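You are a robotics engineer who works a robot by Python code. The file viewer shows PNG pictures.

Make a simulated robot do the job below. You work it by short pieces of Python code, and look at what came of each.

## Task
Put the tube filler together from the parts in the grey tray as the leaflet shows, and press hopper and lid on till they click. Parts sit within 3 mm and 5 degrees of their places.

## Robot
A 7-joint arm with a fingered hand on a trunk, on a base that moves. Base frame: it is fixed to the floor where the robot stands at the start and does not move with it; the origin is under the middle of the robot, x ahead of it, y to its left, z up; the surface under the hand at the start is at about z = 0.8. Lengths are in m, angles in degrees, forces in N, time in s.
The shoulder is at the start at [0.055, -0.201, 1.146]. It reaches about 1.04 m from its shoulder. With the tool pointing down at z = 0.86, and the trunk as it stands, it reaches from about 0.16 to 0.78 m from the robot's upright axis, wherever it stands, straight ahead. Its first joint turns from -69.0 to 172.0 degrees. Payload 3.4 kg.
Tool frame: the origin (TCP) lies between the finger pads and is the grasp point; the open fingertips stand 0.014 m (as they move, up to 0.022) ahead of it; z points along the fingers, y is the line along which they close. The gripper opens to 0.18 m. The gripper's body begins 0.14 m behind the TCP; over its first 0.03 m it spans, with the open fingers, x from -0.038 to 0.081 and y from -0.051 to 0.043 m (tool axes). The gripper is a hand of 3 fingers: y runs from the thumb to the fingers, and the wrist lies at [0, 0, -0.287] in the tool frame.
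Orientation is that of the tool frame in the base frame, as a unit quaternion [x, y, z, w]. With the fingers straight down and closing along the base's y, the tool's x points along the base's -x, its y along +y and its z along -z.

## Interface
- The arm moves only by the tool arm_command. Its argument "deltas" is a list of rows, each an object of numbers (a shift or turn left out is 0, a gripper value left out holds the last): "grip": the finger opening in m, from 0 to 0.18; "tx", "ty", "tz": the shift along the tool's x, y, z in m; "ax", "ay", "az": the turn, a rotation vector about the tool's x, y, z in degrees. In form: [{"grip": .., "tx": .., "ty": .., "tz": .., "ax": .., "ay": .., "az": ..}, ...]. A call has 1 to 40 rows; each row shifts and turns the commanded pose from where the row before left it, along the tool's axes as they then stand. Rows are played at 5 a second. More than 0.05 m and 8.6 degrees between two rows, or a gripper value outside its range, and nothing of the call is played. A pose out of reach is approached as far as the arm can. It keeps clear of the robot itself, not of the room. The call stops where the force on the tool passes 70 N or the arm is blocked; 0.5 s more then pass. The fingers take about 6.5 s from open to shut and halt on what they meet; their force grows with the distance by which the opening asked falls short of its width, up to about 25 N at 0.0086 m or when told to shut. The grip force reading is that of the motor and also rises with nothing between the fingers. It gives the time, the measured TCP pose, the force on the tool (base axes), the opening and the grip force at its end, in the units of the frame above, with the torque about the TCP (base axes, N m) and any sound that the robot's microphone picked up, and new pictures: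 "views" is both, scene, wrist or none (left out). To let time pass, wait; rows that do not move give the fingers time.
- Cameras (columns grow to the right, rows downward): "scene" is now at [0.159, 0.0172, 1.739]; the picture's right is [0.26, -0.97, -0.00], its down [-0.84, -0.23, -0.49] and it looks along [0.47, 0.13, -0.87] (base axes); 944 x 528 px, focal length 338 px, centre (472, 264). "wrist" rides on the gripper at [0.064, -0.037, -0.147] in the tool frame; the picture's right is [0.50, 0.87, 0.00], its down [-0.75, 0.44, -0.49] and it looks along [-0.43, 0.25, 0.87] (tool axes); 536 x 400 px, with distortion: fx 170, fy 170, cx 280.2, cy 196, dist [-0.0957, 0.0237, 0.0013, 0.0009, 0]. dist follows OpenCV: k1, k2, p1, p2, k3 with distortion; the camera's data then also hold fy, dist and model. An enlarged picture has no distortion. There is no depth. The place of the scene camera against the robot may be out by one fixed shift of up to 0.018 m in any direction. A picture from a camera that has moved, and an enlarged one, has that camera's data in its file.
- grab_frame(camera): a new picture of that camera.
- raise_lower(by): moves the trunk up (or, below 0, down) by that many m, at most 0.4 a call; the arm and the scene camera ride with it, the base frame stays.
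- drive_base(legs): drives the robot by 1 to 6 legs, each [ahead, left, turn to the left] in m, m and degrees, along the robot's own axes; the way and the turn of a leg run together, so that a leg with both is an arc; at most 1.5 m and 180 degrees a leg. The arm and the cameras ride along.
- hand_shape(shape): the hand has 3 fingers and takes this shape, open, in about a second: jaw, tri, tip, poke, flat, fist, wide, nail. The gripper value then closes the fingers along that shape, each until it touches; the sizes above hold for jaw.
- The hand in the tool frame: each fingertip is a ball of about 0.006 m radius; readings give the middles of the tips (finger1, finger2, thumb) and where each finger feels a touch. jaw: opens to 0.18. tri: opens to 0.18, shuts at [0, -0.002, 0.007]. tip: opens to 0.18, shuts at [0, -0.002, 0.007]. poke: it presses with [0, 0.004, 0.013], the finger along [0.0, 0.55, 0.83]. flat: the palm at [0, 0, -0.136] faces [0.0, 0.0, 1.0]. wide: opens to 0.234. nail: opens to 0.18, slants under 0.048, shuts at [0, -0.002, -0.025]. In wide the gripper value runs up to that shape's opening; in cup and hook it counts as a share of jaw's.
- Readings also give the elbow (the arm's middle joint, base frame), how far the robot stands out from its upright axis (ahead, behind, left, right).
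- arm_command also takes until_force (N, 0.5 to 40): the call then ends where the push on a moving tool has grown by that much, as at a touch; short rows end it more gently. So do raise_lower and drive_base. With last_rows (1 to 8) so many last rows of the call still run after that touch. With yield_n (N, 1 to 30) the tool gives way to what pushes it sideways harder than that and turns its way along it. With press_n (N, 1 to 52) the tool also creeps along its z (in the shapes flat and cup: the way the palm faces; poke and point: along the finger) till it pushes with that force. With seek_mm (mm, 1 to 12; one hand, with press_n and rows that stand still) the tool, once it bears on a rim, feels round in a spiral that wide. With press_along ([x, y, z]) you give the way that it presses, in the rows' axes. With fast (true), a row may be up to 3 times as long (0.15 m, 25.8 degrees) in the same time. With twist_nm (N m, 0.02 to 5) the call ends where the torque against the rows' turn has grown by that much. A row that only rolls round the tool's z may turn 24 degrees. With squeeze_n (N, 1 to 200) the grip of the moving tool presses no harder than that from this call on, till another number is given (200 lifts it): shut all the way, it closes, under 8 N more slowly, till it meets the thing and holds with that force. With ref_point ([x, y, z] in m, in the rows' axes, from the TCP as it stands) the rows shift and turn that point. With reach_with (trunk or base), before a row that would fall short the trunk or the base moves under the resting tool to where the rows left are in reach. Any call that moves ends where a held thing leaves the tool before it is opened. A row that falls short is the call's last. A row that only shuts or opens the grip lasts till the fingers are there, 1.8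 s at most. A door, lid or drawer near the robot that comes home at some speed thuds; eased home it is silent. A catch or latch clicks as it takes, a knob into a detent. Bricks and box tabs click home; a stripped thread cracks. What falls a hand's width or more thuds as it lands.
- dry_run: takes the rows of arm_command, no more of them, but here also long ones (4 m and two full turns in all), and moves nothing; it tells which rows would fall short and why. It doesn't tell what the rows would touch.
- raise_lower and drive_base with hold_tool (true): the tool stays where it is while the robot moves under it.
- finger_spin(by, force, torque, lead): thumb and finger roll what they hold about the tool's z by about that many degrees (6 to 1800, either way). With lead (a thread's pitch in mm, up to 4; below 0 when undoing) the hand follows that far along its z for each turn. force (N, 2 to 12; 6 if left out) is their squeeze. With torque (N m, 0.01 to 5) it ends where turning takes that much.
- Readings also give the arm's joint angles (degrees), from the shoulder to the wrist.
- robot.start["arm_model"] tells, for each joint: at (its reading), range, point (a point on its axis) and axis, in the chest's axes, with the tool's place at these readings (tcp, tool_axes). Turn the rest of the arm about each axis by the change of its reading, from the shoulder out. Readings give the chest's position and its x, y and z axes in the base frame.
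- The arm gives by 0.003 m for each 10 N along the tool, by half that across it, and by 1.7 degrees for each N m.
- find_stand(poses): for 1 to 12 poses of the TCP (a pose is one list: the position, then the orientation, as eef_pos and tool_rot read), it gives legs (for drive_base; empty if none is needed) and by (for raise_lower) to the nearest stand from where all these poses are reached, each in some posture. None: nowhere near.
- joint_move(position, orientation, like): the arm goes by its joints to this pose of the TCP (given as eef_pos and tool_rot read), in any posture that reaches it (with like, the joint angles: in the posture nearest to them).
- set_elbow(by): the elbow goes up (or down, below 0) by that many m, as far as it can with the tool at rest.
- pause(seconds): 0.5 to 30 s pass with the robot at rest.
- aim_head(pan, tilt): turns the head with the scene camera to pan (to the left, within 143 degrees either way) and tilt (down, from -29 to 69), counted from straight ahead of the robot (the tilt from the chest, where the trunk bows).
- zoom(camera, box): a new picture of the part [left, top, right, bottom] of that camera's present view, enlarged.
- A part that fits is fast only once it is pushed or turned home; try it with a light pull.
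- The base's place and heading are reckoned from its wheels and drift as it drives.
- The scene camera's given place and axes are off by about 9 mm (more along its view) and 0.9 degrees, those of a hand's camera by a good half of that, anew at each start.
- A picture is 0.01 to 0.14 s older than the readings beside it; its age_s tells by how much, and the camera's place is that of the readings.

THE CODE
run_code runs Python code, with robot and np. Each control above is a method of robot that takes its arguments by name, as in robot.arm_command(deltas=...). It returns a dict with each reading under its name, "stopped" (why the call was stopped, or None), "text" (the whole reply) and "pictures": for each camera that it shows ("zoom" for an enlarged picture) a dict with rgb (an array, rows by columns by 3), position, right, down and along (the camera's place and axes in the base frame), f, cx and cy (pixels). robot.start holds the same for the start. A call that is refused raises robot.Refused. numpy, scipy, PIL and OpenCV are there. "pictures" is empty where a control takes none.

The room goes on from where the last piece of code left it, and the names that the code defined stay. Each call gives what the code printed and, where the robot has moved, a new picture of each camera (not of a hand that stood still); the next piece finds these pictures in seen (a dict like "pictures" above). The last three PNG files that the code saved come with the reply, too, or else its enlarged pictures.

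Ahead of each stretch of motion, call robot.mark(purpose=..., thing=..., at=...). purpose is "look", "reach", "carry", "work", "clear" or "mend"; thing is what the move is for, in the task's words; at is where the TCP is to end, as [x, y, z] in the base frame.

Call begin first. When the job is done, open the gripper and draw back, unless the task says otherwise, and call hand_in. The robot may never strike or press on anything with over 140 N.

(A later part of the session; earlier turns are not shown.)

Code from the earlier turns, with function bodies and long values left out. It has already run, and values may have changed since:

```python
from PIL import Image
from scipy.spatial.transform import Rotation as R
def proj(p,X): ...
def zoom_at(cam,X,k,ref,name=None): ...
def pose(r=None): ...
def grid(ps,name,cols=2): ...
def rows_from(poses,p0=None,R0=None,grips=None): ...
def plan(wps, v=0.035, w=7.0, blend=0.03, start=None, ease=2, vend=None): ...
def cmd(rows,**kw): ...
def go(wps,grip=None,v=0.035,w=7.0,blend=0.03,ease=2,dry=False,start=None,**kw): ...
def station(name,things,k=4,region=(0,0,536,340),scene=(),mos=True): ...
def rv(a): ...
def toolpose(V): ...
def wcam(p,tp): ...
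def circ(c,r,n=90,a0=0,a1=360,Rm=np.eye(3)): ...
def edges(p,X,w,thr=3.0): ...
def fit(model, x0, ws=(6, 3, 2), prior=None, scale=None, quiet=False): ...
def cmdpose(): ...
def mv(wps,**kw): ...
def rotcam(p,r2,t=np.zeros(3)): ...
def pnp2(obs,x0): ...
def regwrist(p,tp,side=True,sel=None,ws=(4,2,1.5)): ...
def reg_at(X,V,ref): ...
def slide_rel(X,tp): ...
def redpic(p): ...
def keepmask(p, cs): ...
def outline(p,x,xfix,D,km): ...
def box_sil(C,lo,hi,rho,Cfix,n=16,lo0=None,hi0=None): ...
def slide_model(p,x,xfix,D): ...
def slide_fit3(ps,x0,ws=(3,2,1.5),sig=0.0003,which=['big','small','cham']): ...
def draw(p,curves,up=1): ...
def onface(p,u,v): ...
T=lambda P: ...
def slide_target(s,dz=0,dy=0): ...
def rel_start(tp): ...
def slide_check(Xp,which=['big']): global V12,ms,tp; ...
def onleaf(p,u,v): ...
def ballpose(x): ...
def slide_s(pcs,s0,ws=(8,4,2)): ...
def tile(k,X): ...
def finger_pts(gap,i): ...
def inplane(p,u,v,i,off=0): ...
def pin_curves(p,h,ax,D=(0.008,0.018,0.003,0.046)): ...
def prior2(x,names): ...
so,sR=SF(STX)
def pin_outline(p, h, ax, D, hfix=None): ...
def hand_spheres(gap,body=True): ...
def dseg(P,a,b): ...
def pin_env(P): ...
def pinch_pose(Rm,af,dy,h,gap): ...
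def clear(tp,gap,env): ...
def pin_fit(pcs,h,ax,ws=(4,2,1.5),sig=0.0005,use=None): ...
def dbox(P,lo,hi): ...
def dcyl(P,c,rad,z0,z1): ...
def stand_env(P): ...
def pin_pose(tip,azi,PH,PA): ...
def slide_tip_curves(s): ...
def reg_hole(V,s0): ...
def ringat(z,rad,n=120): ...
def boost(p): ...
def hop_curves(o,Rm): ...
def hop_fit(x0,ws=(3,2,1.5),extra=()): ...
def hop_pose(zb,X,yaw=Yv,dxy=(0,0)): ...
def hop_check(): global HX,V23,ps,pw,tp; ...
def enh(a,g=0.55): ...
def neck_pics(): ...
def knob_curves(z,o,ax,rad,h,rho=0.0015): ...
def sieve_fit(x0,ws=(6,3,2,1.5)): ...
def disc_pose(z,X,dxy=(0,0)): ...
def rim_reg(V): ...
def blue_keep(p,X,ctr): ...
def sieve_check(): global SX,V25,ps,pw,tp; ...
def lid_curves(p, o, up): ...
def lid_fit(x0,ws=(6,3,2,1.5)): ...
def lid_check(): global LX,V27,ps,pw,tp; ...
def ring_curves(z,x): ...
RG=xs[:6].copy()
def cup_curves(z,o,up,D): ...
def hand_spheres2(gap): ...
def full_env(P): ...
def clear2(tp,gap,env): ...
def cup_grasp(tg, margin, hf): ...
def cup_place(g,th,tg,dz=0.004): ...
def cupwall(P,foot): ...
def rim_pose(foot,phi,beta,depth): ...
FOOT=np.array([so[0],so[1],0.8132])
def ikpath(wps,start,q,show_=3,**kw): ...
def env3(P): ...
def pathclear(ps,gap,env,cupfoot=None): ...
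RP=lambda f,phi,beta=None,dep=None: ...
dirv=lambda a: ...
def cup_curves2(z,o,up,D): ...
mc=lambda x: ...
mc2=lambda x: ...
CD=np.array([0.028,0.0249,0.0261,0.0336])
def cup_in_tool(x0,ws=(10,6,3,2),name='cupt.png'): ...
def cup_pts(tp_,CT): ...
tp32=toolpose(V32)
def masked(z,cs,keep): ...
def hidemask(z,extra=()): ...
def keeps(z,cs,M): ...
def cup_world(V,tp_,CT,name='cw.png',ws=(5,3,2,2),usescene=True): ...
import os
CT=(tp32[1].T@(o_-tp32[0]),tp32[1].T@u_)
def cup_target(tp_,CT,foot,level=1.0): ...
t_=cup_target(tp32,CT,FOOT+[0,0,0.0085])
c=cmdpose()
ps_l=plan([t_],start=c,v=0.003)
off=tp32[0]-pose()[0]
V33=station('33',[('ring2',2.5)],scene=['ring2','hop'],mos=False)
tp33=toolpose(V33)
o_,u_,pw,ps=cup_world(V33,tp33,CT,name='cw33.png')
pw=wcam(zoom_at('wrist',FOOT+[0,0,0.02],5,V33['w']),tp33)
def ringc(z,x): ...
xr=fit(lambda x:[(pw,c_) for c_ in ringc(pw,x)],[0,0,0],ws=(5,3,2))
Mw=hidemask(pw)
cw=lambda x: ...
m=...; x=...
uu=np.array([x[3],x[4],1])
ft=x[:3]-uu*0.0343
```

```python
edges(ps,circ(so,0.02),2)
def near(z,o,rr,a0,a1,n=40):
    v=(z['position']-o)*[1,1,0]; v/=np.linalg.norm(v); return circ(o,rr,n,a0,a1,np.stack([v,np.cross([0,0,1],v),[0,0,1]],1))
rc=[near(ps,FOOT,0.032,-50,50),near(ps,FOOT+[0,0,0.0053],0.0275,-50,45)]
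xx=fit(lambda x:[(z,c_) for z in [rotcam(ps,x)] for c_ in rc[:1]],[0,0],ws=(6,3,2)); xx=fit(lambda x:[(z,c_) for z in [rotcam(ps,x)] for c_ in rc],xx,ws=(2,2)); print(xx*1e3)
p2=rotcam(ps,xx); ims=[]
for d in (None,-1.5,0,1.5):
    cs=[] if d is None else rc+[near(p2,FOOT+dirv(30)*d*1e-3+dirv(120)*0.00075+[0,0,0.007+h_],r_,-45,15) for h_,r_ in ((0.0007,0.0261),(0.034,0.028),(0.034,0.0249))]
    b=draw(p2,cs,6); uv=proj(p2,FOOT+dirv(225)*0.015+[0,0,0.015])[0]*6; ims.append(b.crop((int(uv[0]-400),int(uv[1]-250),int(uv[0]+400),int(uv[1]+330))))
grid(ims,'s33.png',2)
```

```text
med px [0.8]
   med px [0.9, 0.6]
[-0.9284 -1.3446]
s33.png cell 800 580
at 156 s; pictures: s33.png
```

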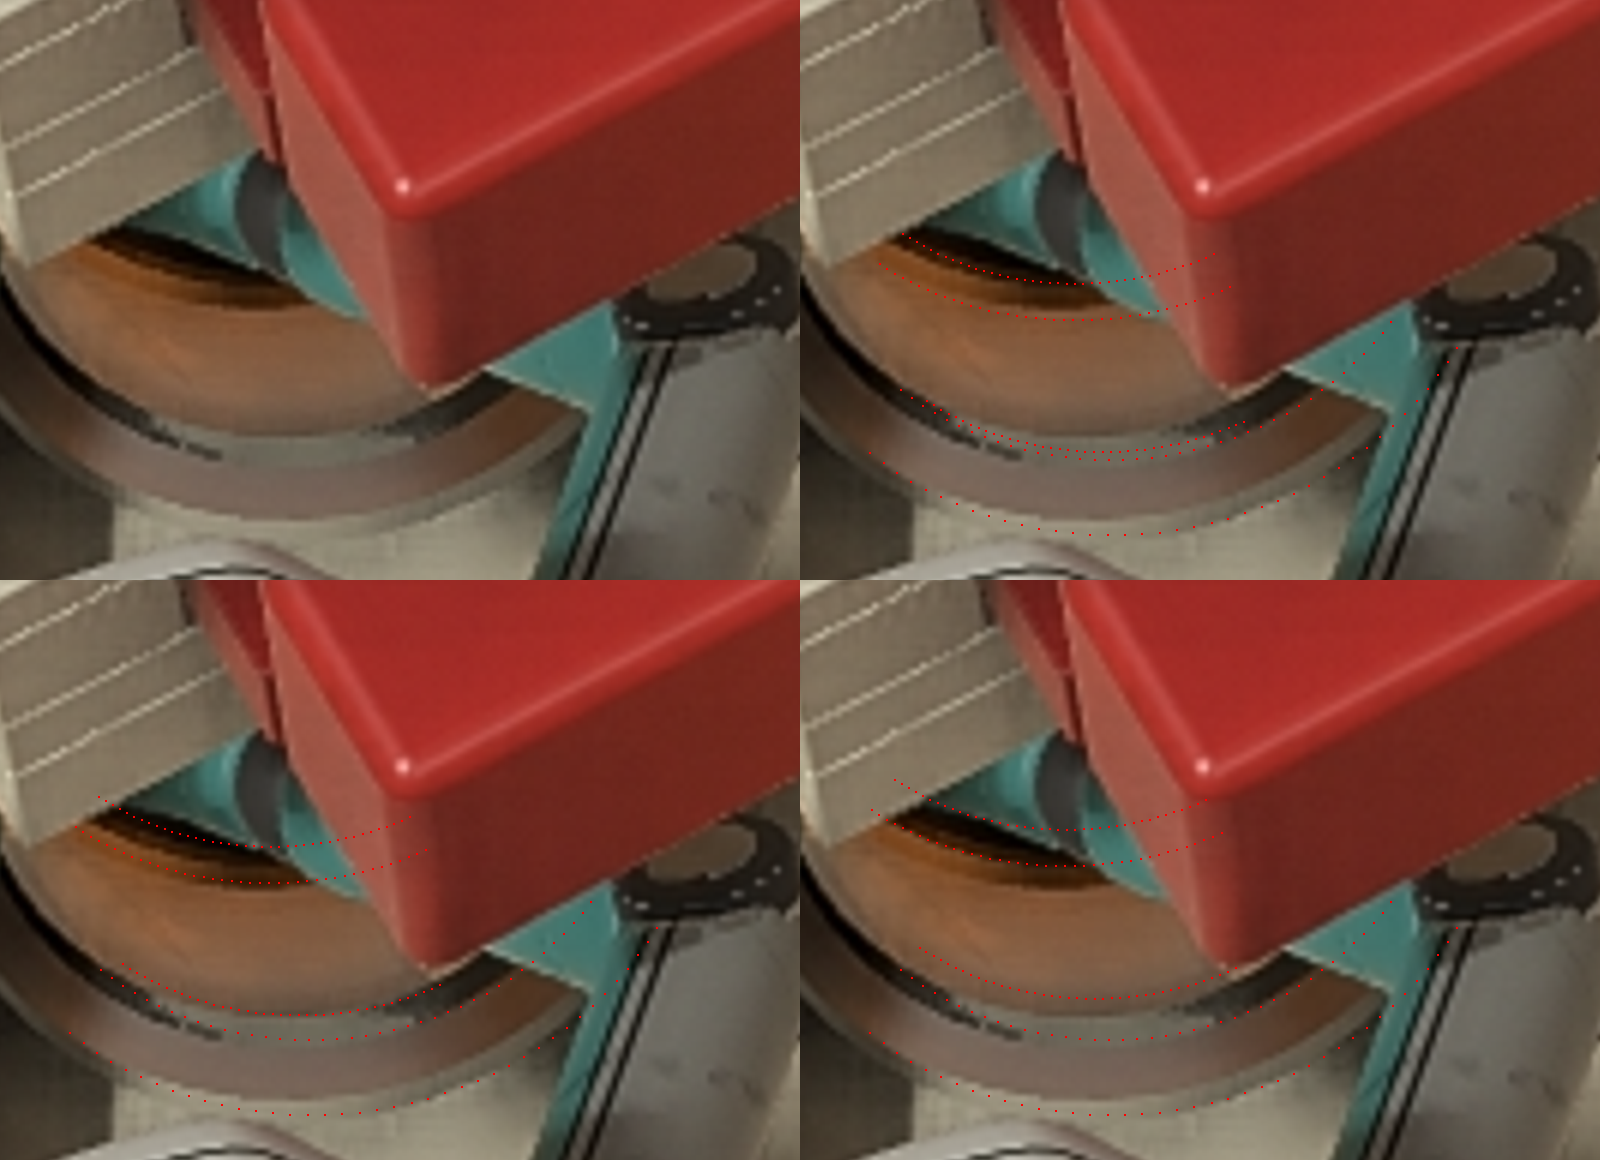

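View /workdir/runs/start0/s33.png

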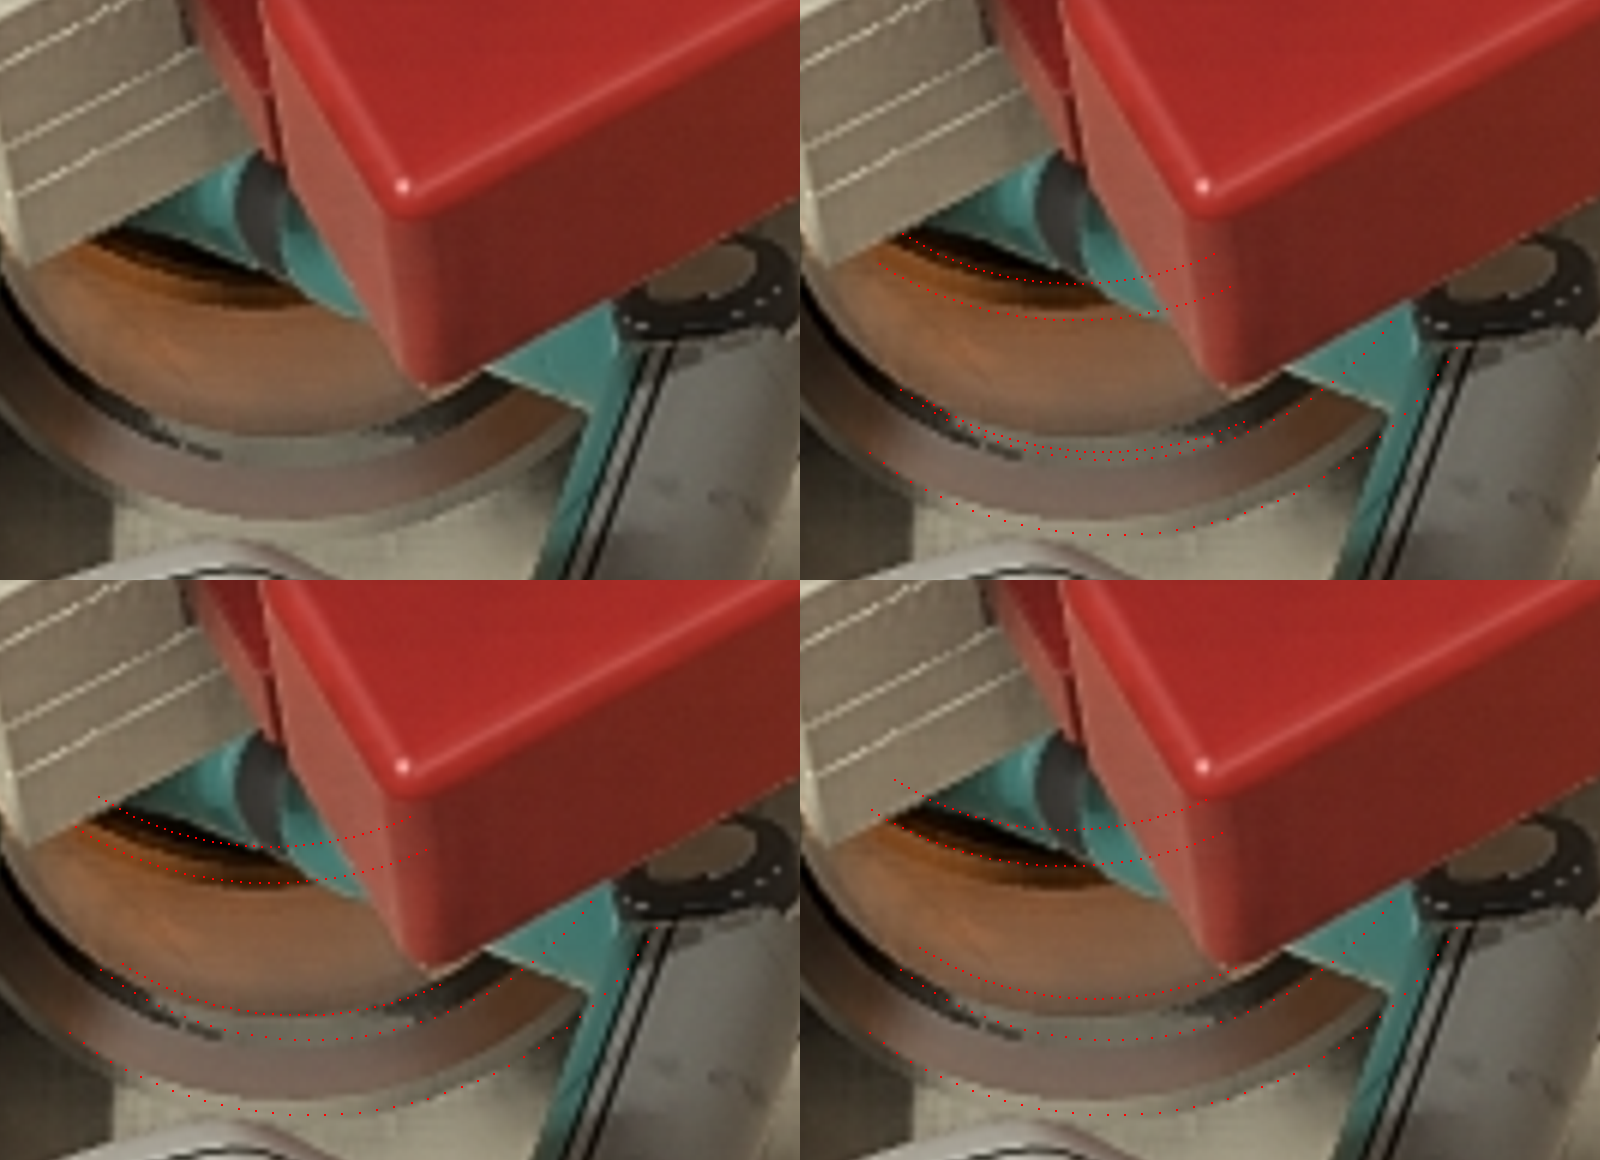

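```python
p,Rm=pose(); c=cmdpose(); print(p,(c[0]-p)*1e3)
mv([(p+[0,-0.0011,-0.0085],c[1])],v=0.002,ease=1,until_force=2)
V34=station('34',[('ring2',2.5)],scene=['ring2','hop'],mos=False); tp34=toolpose(V34)
def ringcup(V,tp_,x0,name):
    pw=wcam(zoom_at('wrist',FOOT+[0,0,0.02],5,V['w']),tp_)
    xr=fit(lambda x:[(pw,c_) for c_ in ringc(pw,x)],[0.0005,0.0006,0.001],ws=(5,3,2)); print('ring',xr*1e3)
    Mw=hidemask(pw); cw=lambda x:[c_ for i,c_ in enumerate(cup_curves2(pw,x[:3],[x[3],x[4],1],CD)) if i!=2]; x=np.array(x0)
    for w_ in (6,4,2,2):
        kw=keeps(pw,cw(x),Mw); m=lambda x:masked(pw,cw(x),kw); x=fit(m,x,ws=(w_,),scale=[.001]*3+[.01]*2,quiet=True)
    uu=np.array([x[3],x[4],1]); ft=x[:3]-uu*0.0343; print('foot - ring',(ft-FOOT-xr)*1e3,np.degrees(uu[:2]))
    grid([draw(pw,ringc(pw,xr)+cw(np.r_[FOOT+xr+[0,0,0.034],0,0]),2),draw(pw,[],2)],name,2)
    return pw,xr,x
pw,xr,x=ringcup(V34,tp34,np.r_[o_+tp34[0]-tp33[0],0,0],'r34.png')
```

```text
[0.5065 0.4262 0.8495] [ 0.1913 -1.652  -0.5518]
stopped: stopped in row 5: the force on the tool changed by as much as was asked; the commanded pose now lies on the row's line, as far along as the tool got | t 157.6 pos [0.5062, 0.4252, 0.8415] q [-0.246, 0.875, 0.085, 0.407] F [0.5, -0.4, 0.9] M [0.0, -0.02, 0.02] gap 0.006 ff 12.0
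  tips [[0.0052, 0.0015, 0.0064], [-0.005, 0.0021, 0.0048], [-0.0003, -0.0078, 0.0073]] j [116.8, -3.4, -132.4, 127.2, 25.9, -67.7, 38.5]
  > touch: [[0.0033, -0.0015, 0.0067], [-0.004, -0.0014, 0.0057], [0.0002, -0.0047, 0.0068]]
  > joints allow a turn about the tool's z of: [240.0, -80.0]
  > stopped in row 5: the force on the tool changed by as much as was asked; the commanded pose now lies on the row's line, as far along as the tool got
  err mm [-0.3  0.1  0.5] deg [-0.09  0.15  0.01]
   med px [0.2, 0.8, 0.0]
ring [1.6434 0.825  0.379 ]
foot - ring [-0.3304 -0.0716  0.4256] [0.5429 0.4738]
r34.png cell 1072 792
at 158 s; pictures: scene, wrist
```

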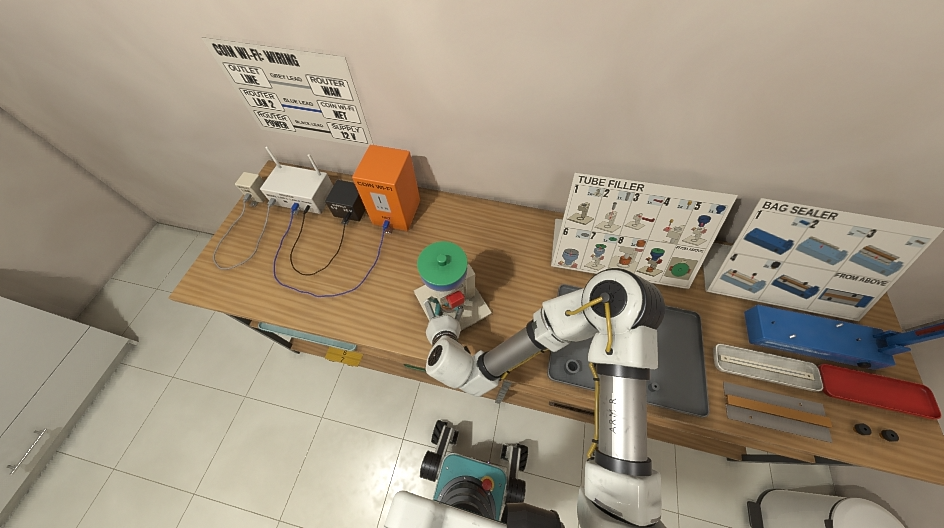

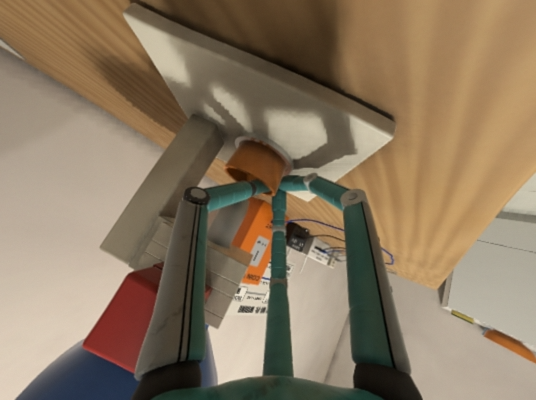

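View /workdir/runs/start0/r34.png

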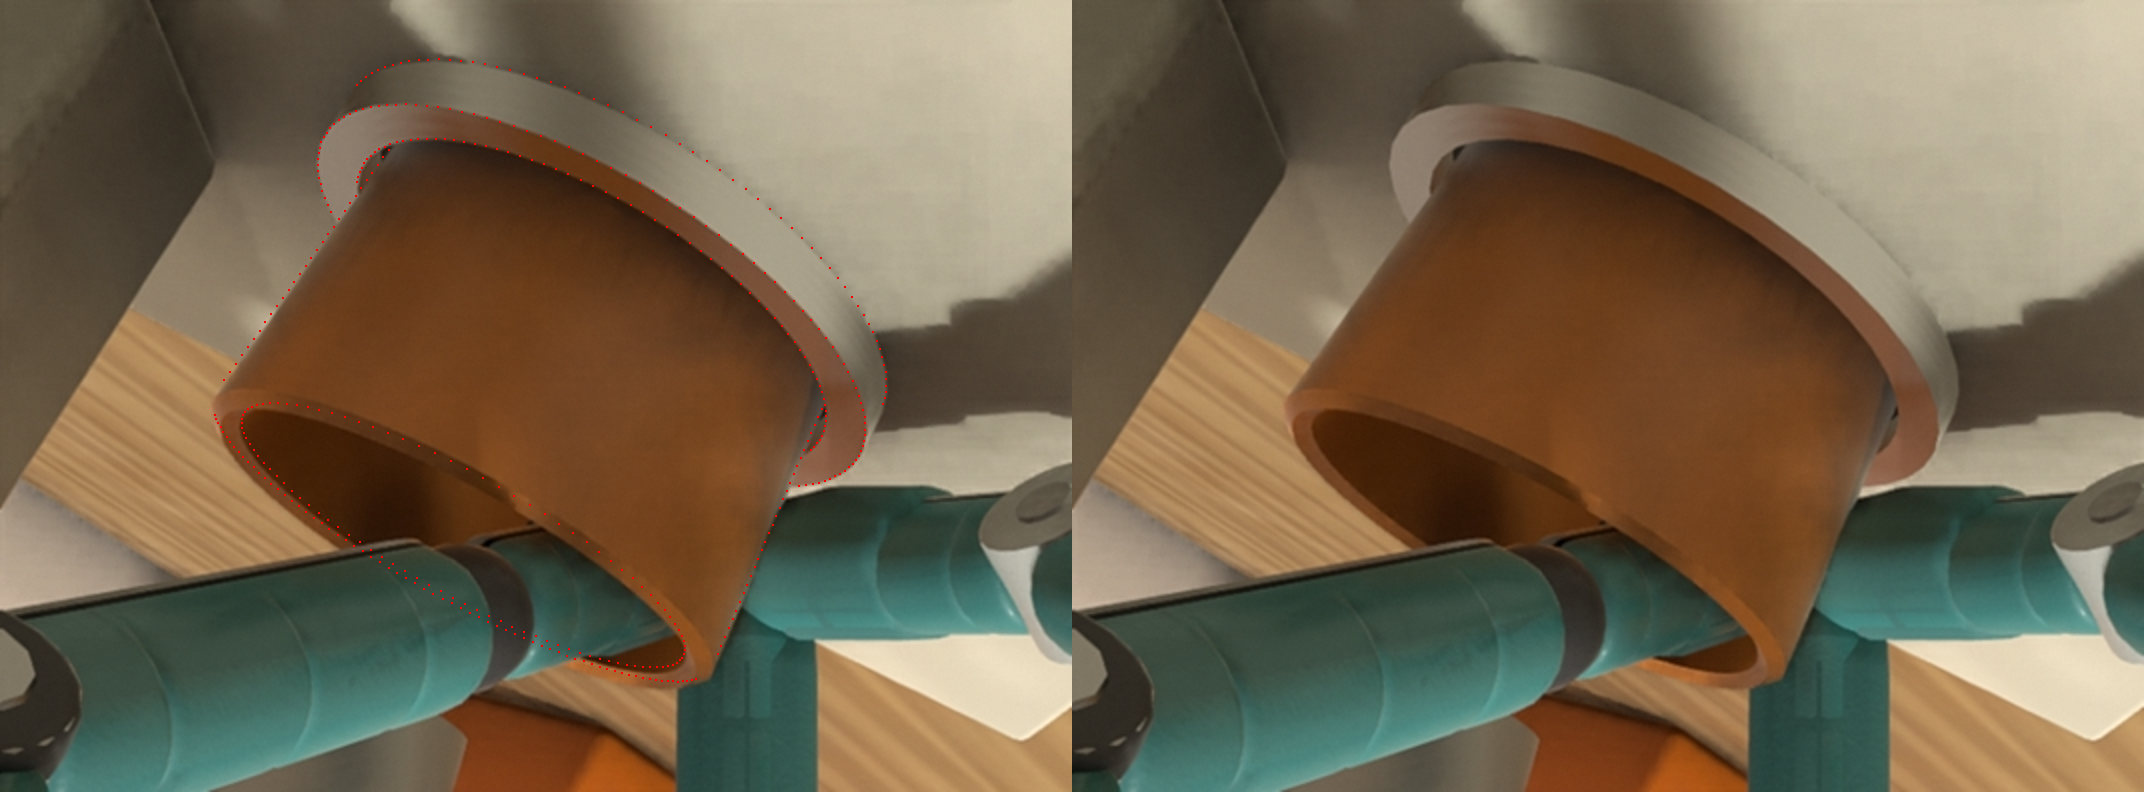

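```python
from scipy.optimize import minimize
FOOTW=FOOT+[0.0005,0.0003,0.0005]
def env4(P):
    e=env3(P); e['cup']=cupwall(P,FOOTW); return e
c=cmdpose(); print((c[0]-pose()[0])*1e3,(tp34[0]-pose()[0])*1e3)
Bx=np.stack([dirv(210),dirv(120),[0,0,1]],1)
for gap in (0.014,0.018,0.022):
    print(gap,{k:v for k,v in clear2(tp34,gap,env4).items() if v[0]<15})
    S=hand_spheres2(gap); P0=tp34[0]+S[:,:3]@tp34[1].T
    def pts(x):
        W=np.vstack([[0,0,0],x.reshape(-1,3)])*1e-3@Bx.T
        return np.vstack([np.linspace(W[i],W[i+1],9)[1:] for i in range(len(W)-1)])
    def cl(x):
        D_=pts(x); e=env4((P0[None]+D_[:,None]).reshape(-1,3)); return {k:(v.reshape(len(D_),-1)-S[:,3]).min(1)*1e3 for k,v in e.items()}
    need=dict(slide=7,head=4,hopper=6,pin=6,col=4,noz=0,cup=0,ring=0,plate=0)
    cost=lambda x:sum(np.exp(-(v-need[k])/1.2).sum() for k,v in cl(x).items())+1e-3*(x[6]-55)**2+2e-4*(x[7]**2+(x[8]-30)**2)
    s=minimize(cost,[6,0,12,20,-3,21,55,0,30],method='BFGS',options=dict(maxiter=25,eps=0.05))
    print('  ',s.x.round(1),{k:round(v.min(),1) for k,v in cl(s.x).items() if v.min()<20})
```

```text
[ 0.4016 -0.1634  0.5224] [ 0.1545 -0.0656  0.0818]
0.014 {'slide': (13.4, 3), 'noz': (8.8, 2), 'plate': (6.2, 0), 'ring': (3.6, 0), 'cup': (1.7, 2)}
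   [20.8 -3.6 29.2 53.9 24.5 38.5 55.7  2.6 29.7] {'head': np.float64(7.8), 'slide': np.float64(11.5), 'noz': np.float64(4.8), 'plate': np.float64(9.9), 'ring': np.float64(7.0), 'cup': np.float64(1.8)}
0.018 {'slide': (13.4, 3), 'noz': (8.7, 2), 'plate': (4.9, 0), 'ring': (3.3, 0), 'cup': (2.2, 2)}
   [18.3 -4.5 24.2 79.6 26.6 57.9 56.   3.8 31.2] {'head': np.float64(7.9), 'slide': np.float64(13.7), 'noz': np.float64(4.3), 'plate': np.float64(7.9), 'ring': np.float64(5.8), 'cup': np.float64(2.8)}
0.022 {'slide': (13.4, 3), 'noz': (8.7, 2), 'plate': (3.5, 0), 'ring': (3.0, 0), 'cup': (2.5, 2)}
   [25.6 -2.6 31.7 85.5 29.7 64.9 55.7  2.1 32.7] {'head': np.float64(9.1), 'slide': np.float64(12.4), 'noz': np.float64(5.1), 'plate': np.float64(7.5), 'ring': np.float64(6.6), 'cup': np.float64(3.0)}
at 158 s; pictures: scene, wrist
```

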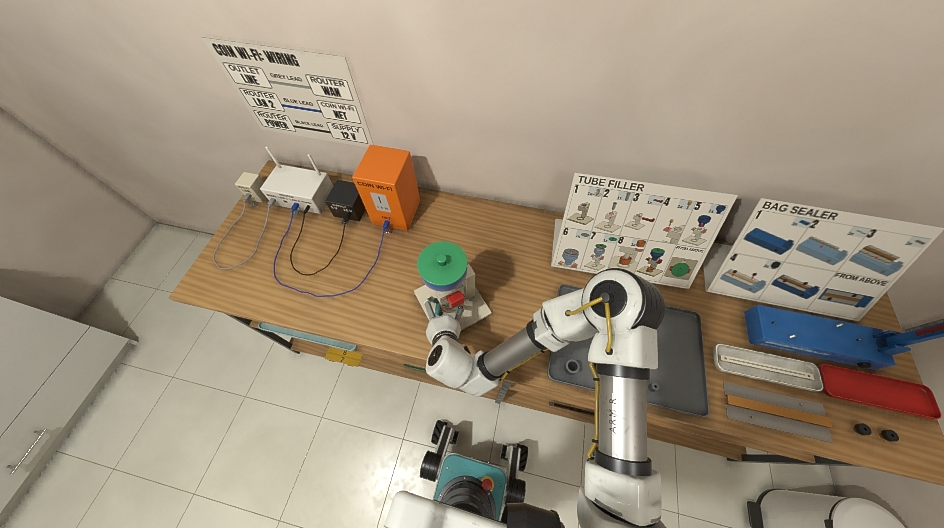

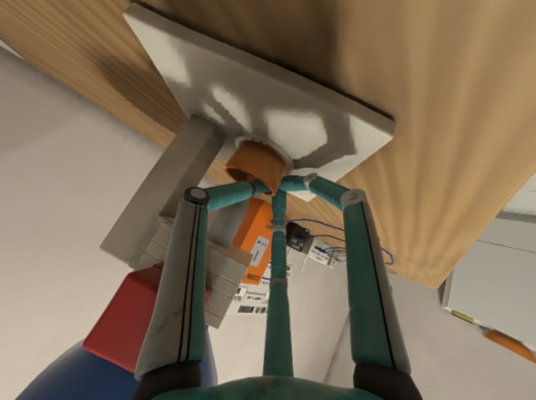

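```python
END=(np.array([0.385,0.475,0.94]),R.from_euler('z',-22,degrees=True).as_matrix()@c[1])
robot.mark(purpose='clear',thing='cup',at=END[0].tolist())
cmd([dict(grip=0.019)])
V35=station('35',[],mos=False); tp35=toolpose(V35)
pw,xr,x=ringcup(V35,tp35,np.r_[FOOT+xr+[0,0,0.0345],0,0],'r35.png')
c=cmdpose(); print((c[0]-tp35[0])*1e3)
wps=[(tp34[0]+Bx@[0.019,-0.003,0.0255],c[1]),(tp34[0]+Bx@[0.06,0.02,0.05],c[1]),END]
ps_l=plan(wps,start=c,v=0.002,w=1,blend=0.008); print(len(ps_l),pathclear(ps_l,0.019,env4)); print(pathclear(ps_l[45:],0.06,env4))
go(wps,start=c,v=0.01,w=3,blend=0.008,dry=True)
```

```text
stopped: None | t 158.9 pos [0.5062, 0.4251, 0.8415] q [-0.246, 0.875, 0.085, 0.407] F [0.5, 0.5, 0.6] M [0.02, 0.01, 0.01] gap 0.02 ff 0.2
  tips [[0.0144, 0.0076, 0.007], [-0.0127, 0.0077, 0.0063], [0.0001, -0.0153, 0.0073]] j [116.7, -3.4, -132.4, 127.3, 25.9, -67.7, 38.5]
  > mean force: [0.14, -0.18, 0.4]
  > joints allow a turn about the tool's z of: [240.0, -80.0]
   med px [0.3, 1.0, 0.0]
ring [1.5776 0.8002 0.3792]
foot - ring [ 0.2859 -0.3799  0.3918] [0.5485 0.3956]
r35.png cell 1072 792
[0.8083 0.2665 0.7656]
94 {'head': (10.2, 1, 14), 'slide': (13.3, 3, 0), 'noz': (4.0, 2, 11), 'plate': (5.8, 0, 0), 'ring': (3.9, 0, 0), 'cup': (3.4, 2, 0)}
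{'head': (20.6, 2, 4), 'slide': (17.9, 2, 0)}
21 every row is in reach
fingertips at the last pose, as now bent (base frame): [[0.38, 0.481, 0.924], [0.398, 0.485, 0.945], [0.392, 0.46, 0.936]]
at 159 s; pictures: scene, wrist
```

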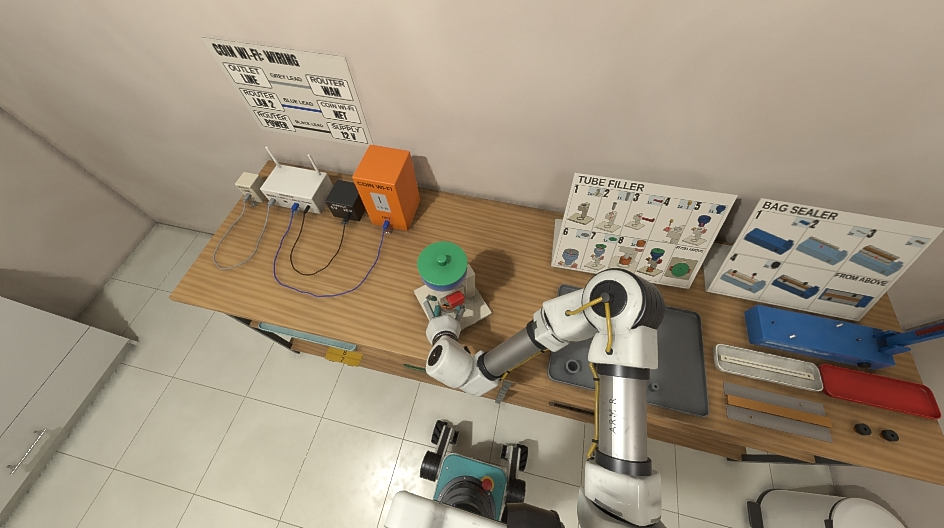

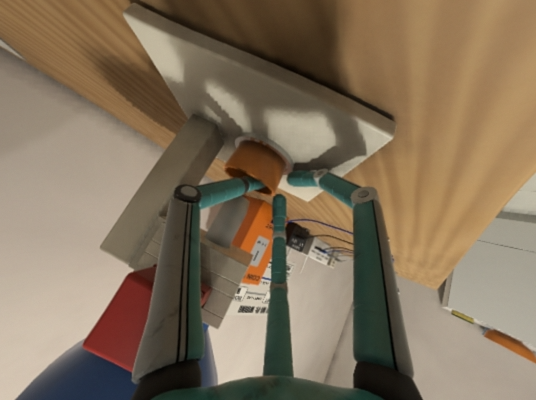

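```python
stp=np.array([2,2,2,2,2,2,3,3,4,4,5,6,7,8,9,10,10,7,4,2]); idx=np.round(np.cumsum(stp)/stp.sum()*len(ps_l)).astype(int)-1
rows=rows_from([ps_l[i] for i in idx],c[0],c[1],grips=[0.019 if i<50 else 0.06 for i in idx])
cmd(rows)
V36=station('36',[('slot',2),('ring',4),('hole',4),('rim',2.5)],scene=['ring2','hop','slot'],mos=False); tp36=toolpose(V36)
grid([Image.fromarray(V36['w',k]['rgb']).resize((944,700)) for k in ('slot','ring','hole','rim')],'v36w.png',2)
grid([draw(V36['s','ring2'],[],2)],'v36s.png',1)
```

```text
stopped: None | t 163.3 pos [0.3848, 0.4746, 0.9398] q [-0.075, 0.906, 0.007, 0.416] F [0.8, -0.1, 0.9] M [0.01, -0.03, -0.03] gap 0.0596 ff 0.1
  tips [[0.0314, 0.0181, 0.0078], [-0.0311, 0.0186, 0.0072], [-0.001, -0.0354, 0.0065]] j [124.7, -23.0, -103.7, 125.3, 67.4, -95.2, 51.6]
  > joints allow a turn about the tool's z of: [130.0, -220.0]
v36w.png cell 944 700
v36s.png cell 1888 1056
at 163 s; pictures: scene, wrist, v36w.png, v36s.png
```

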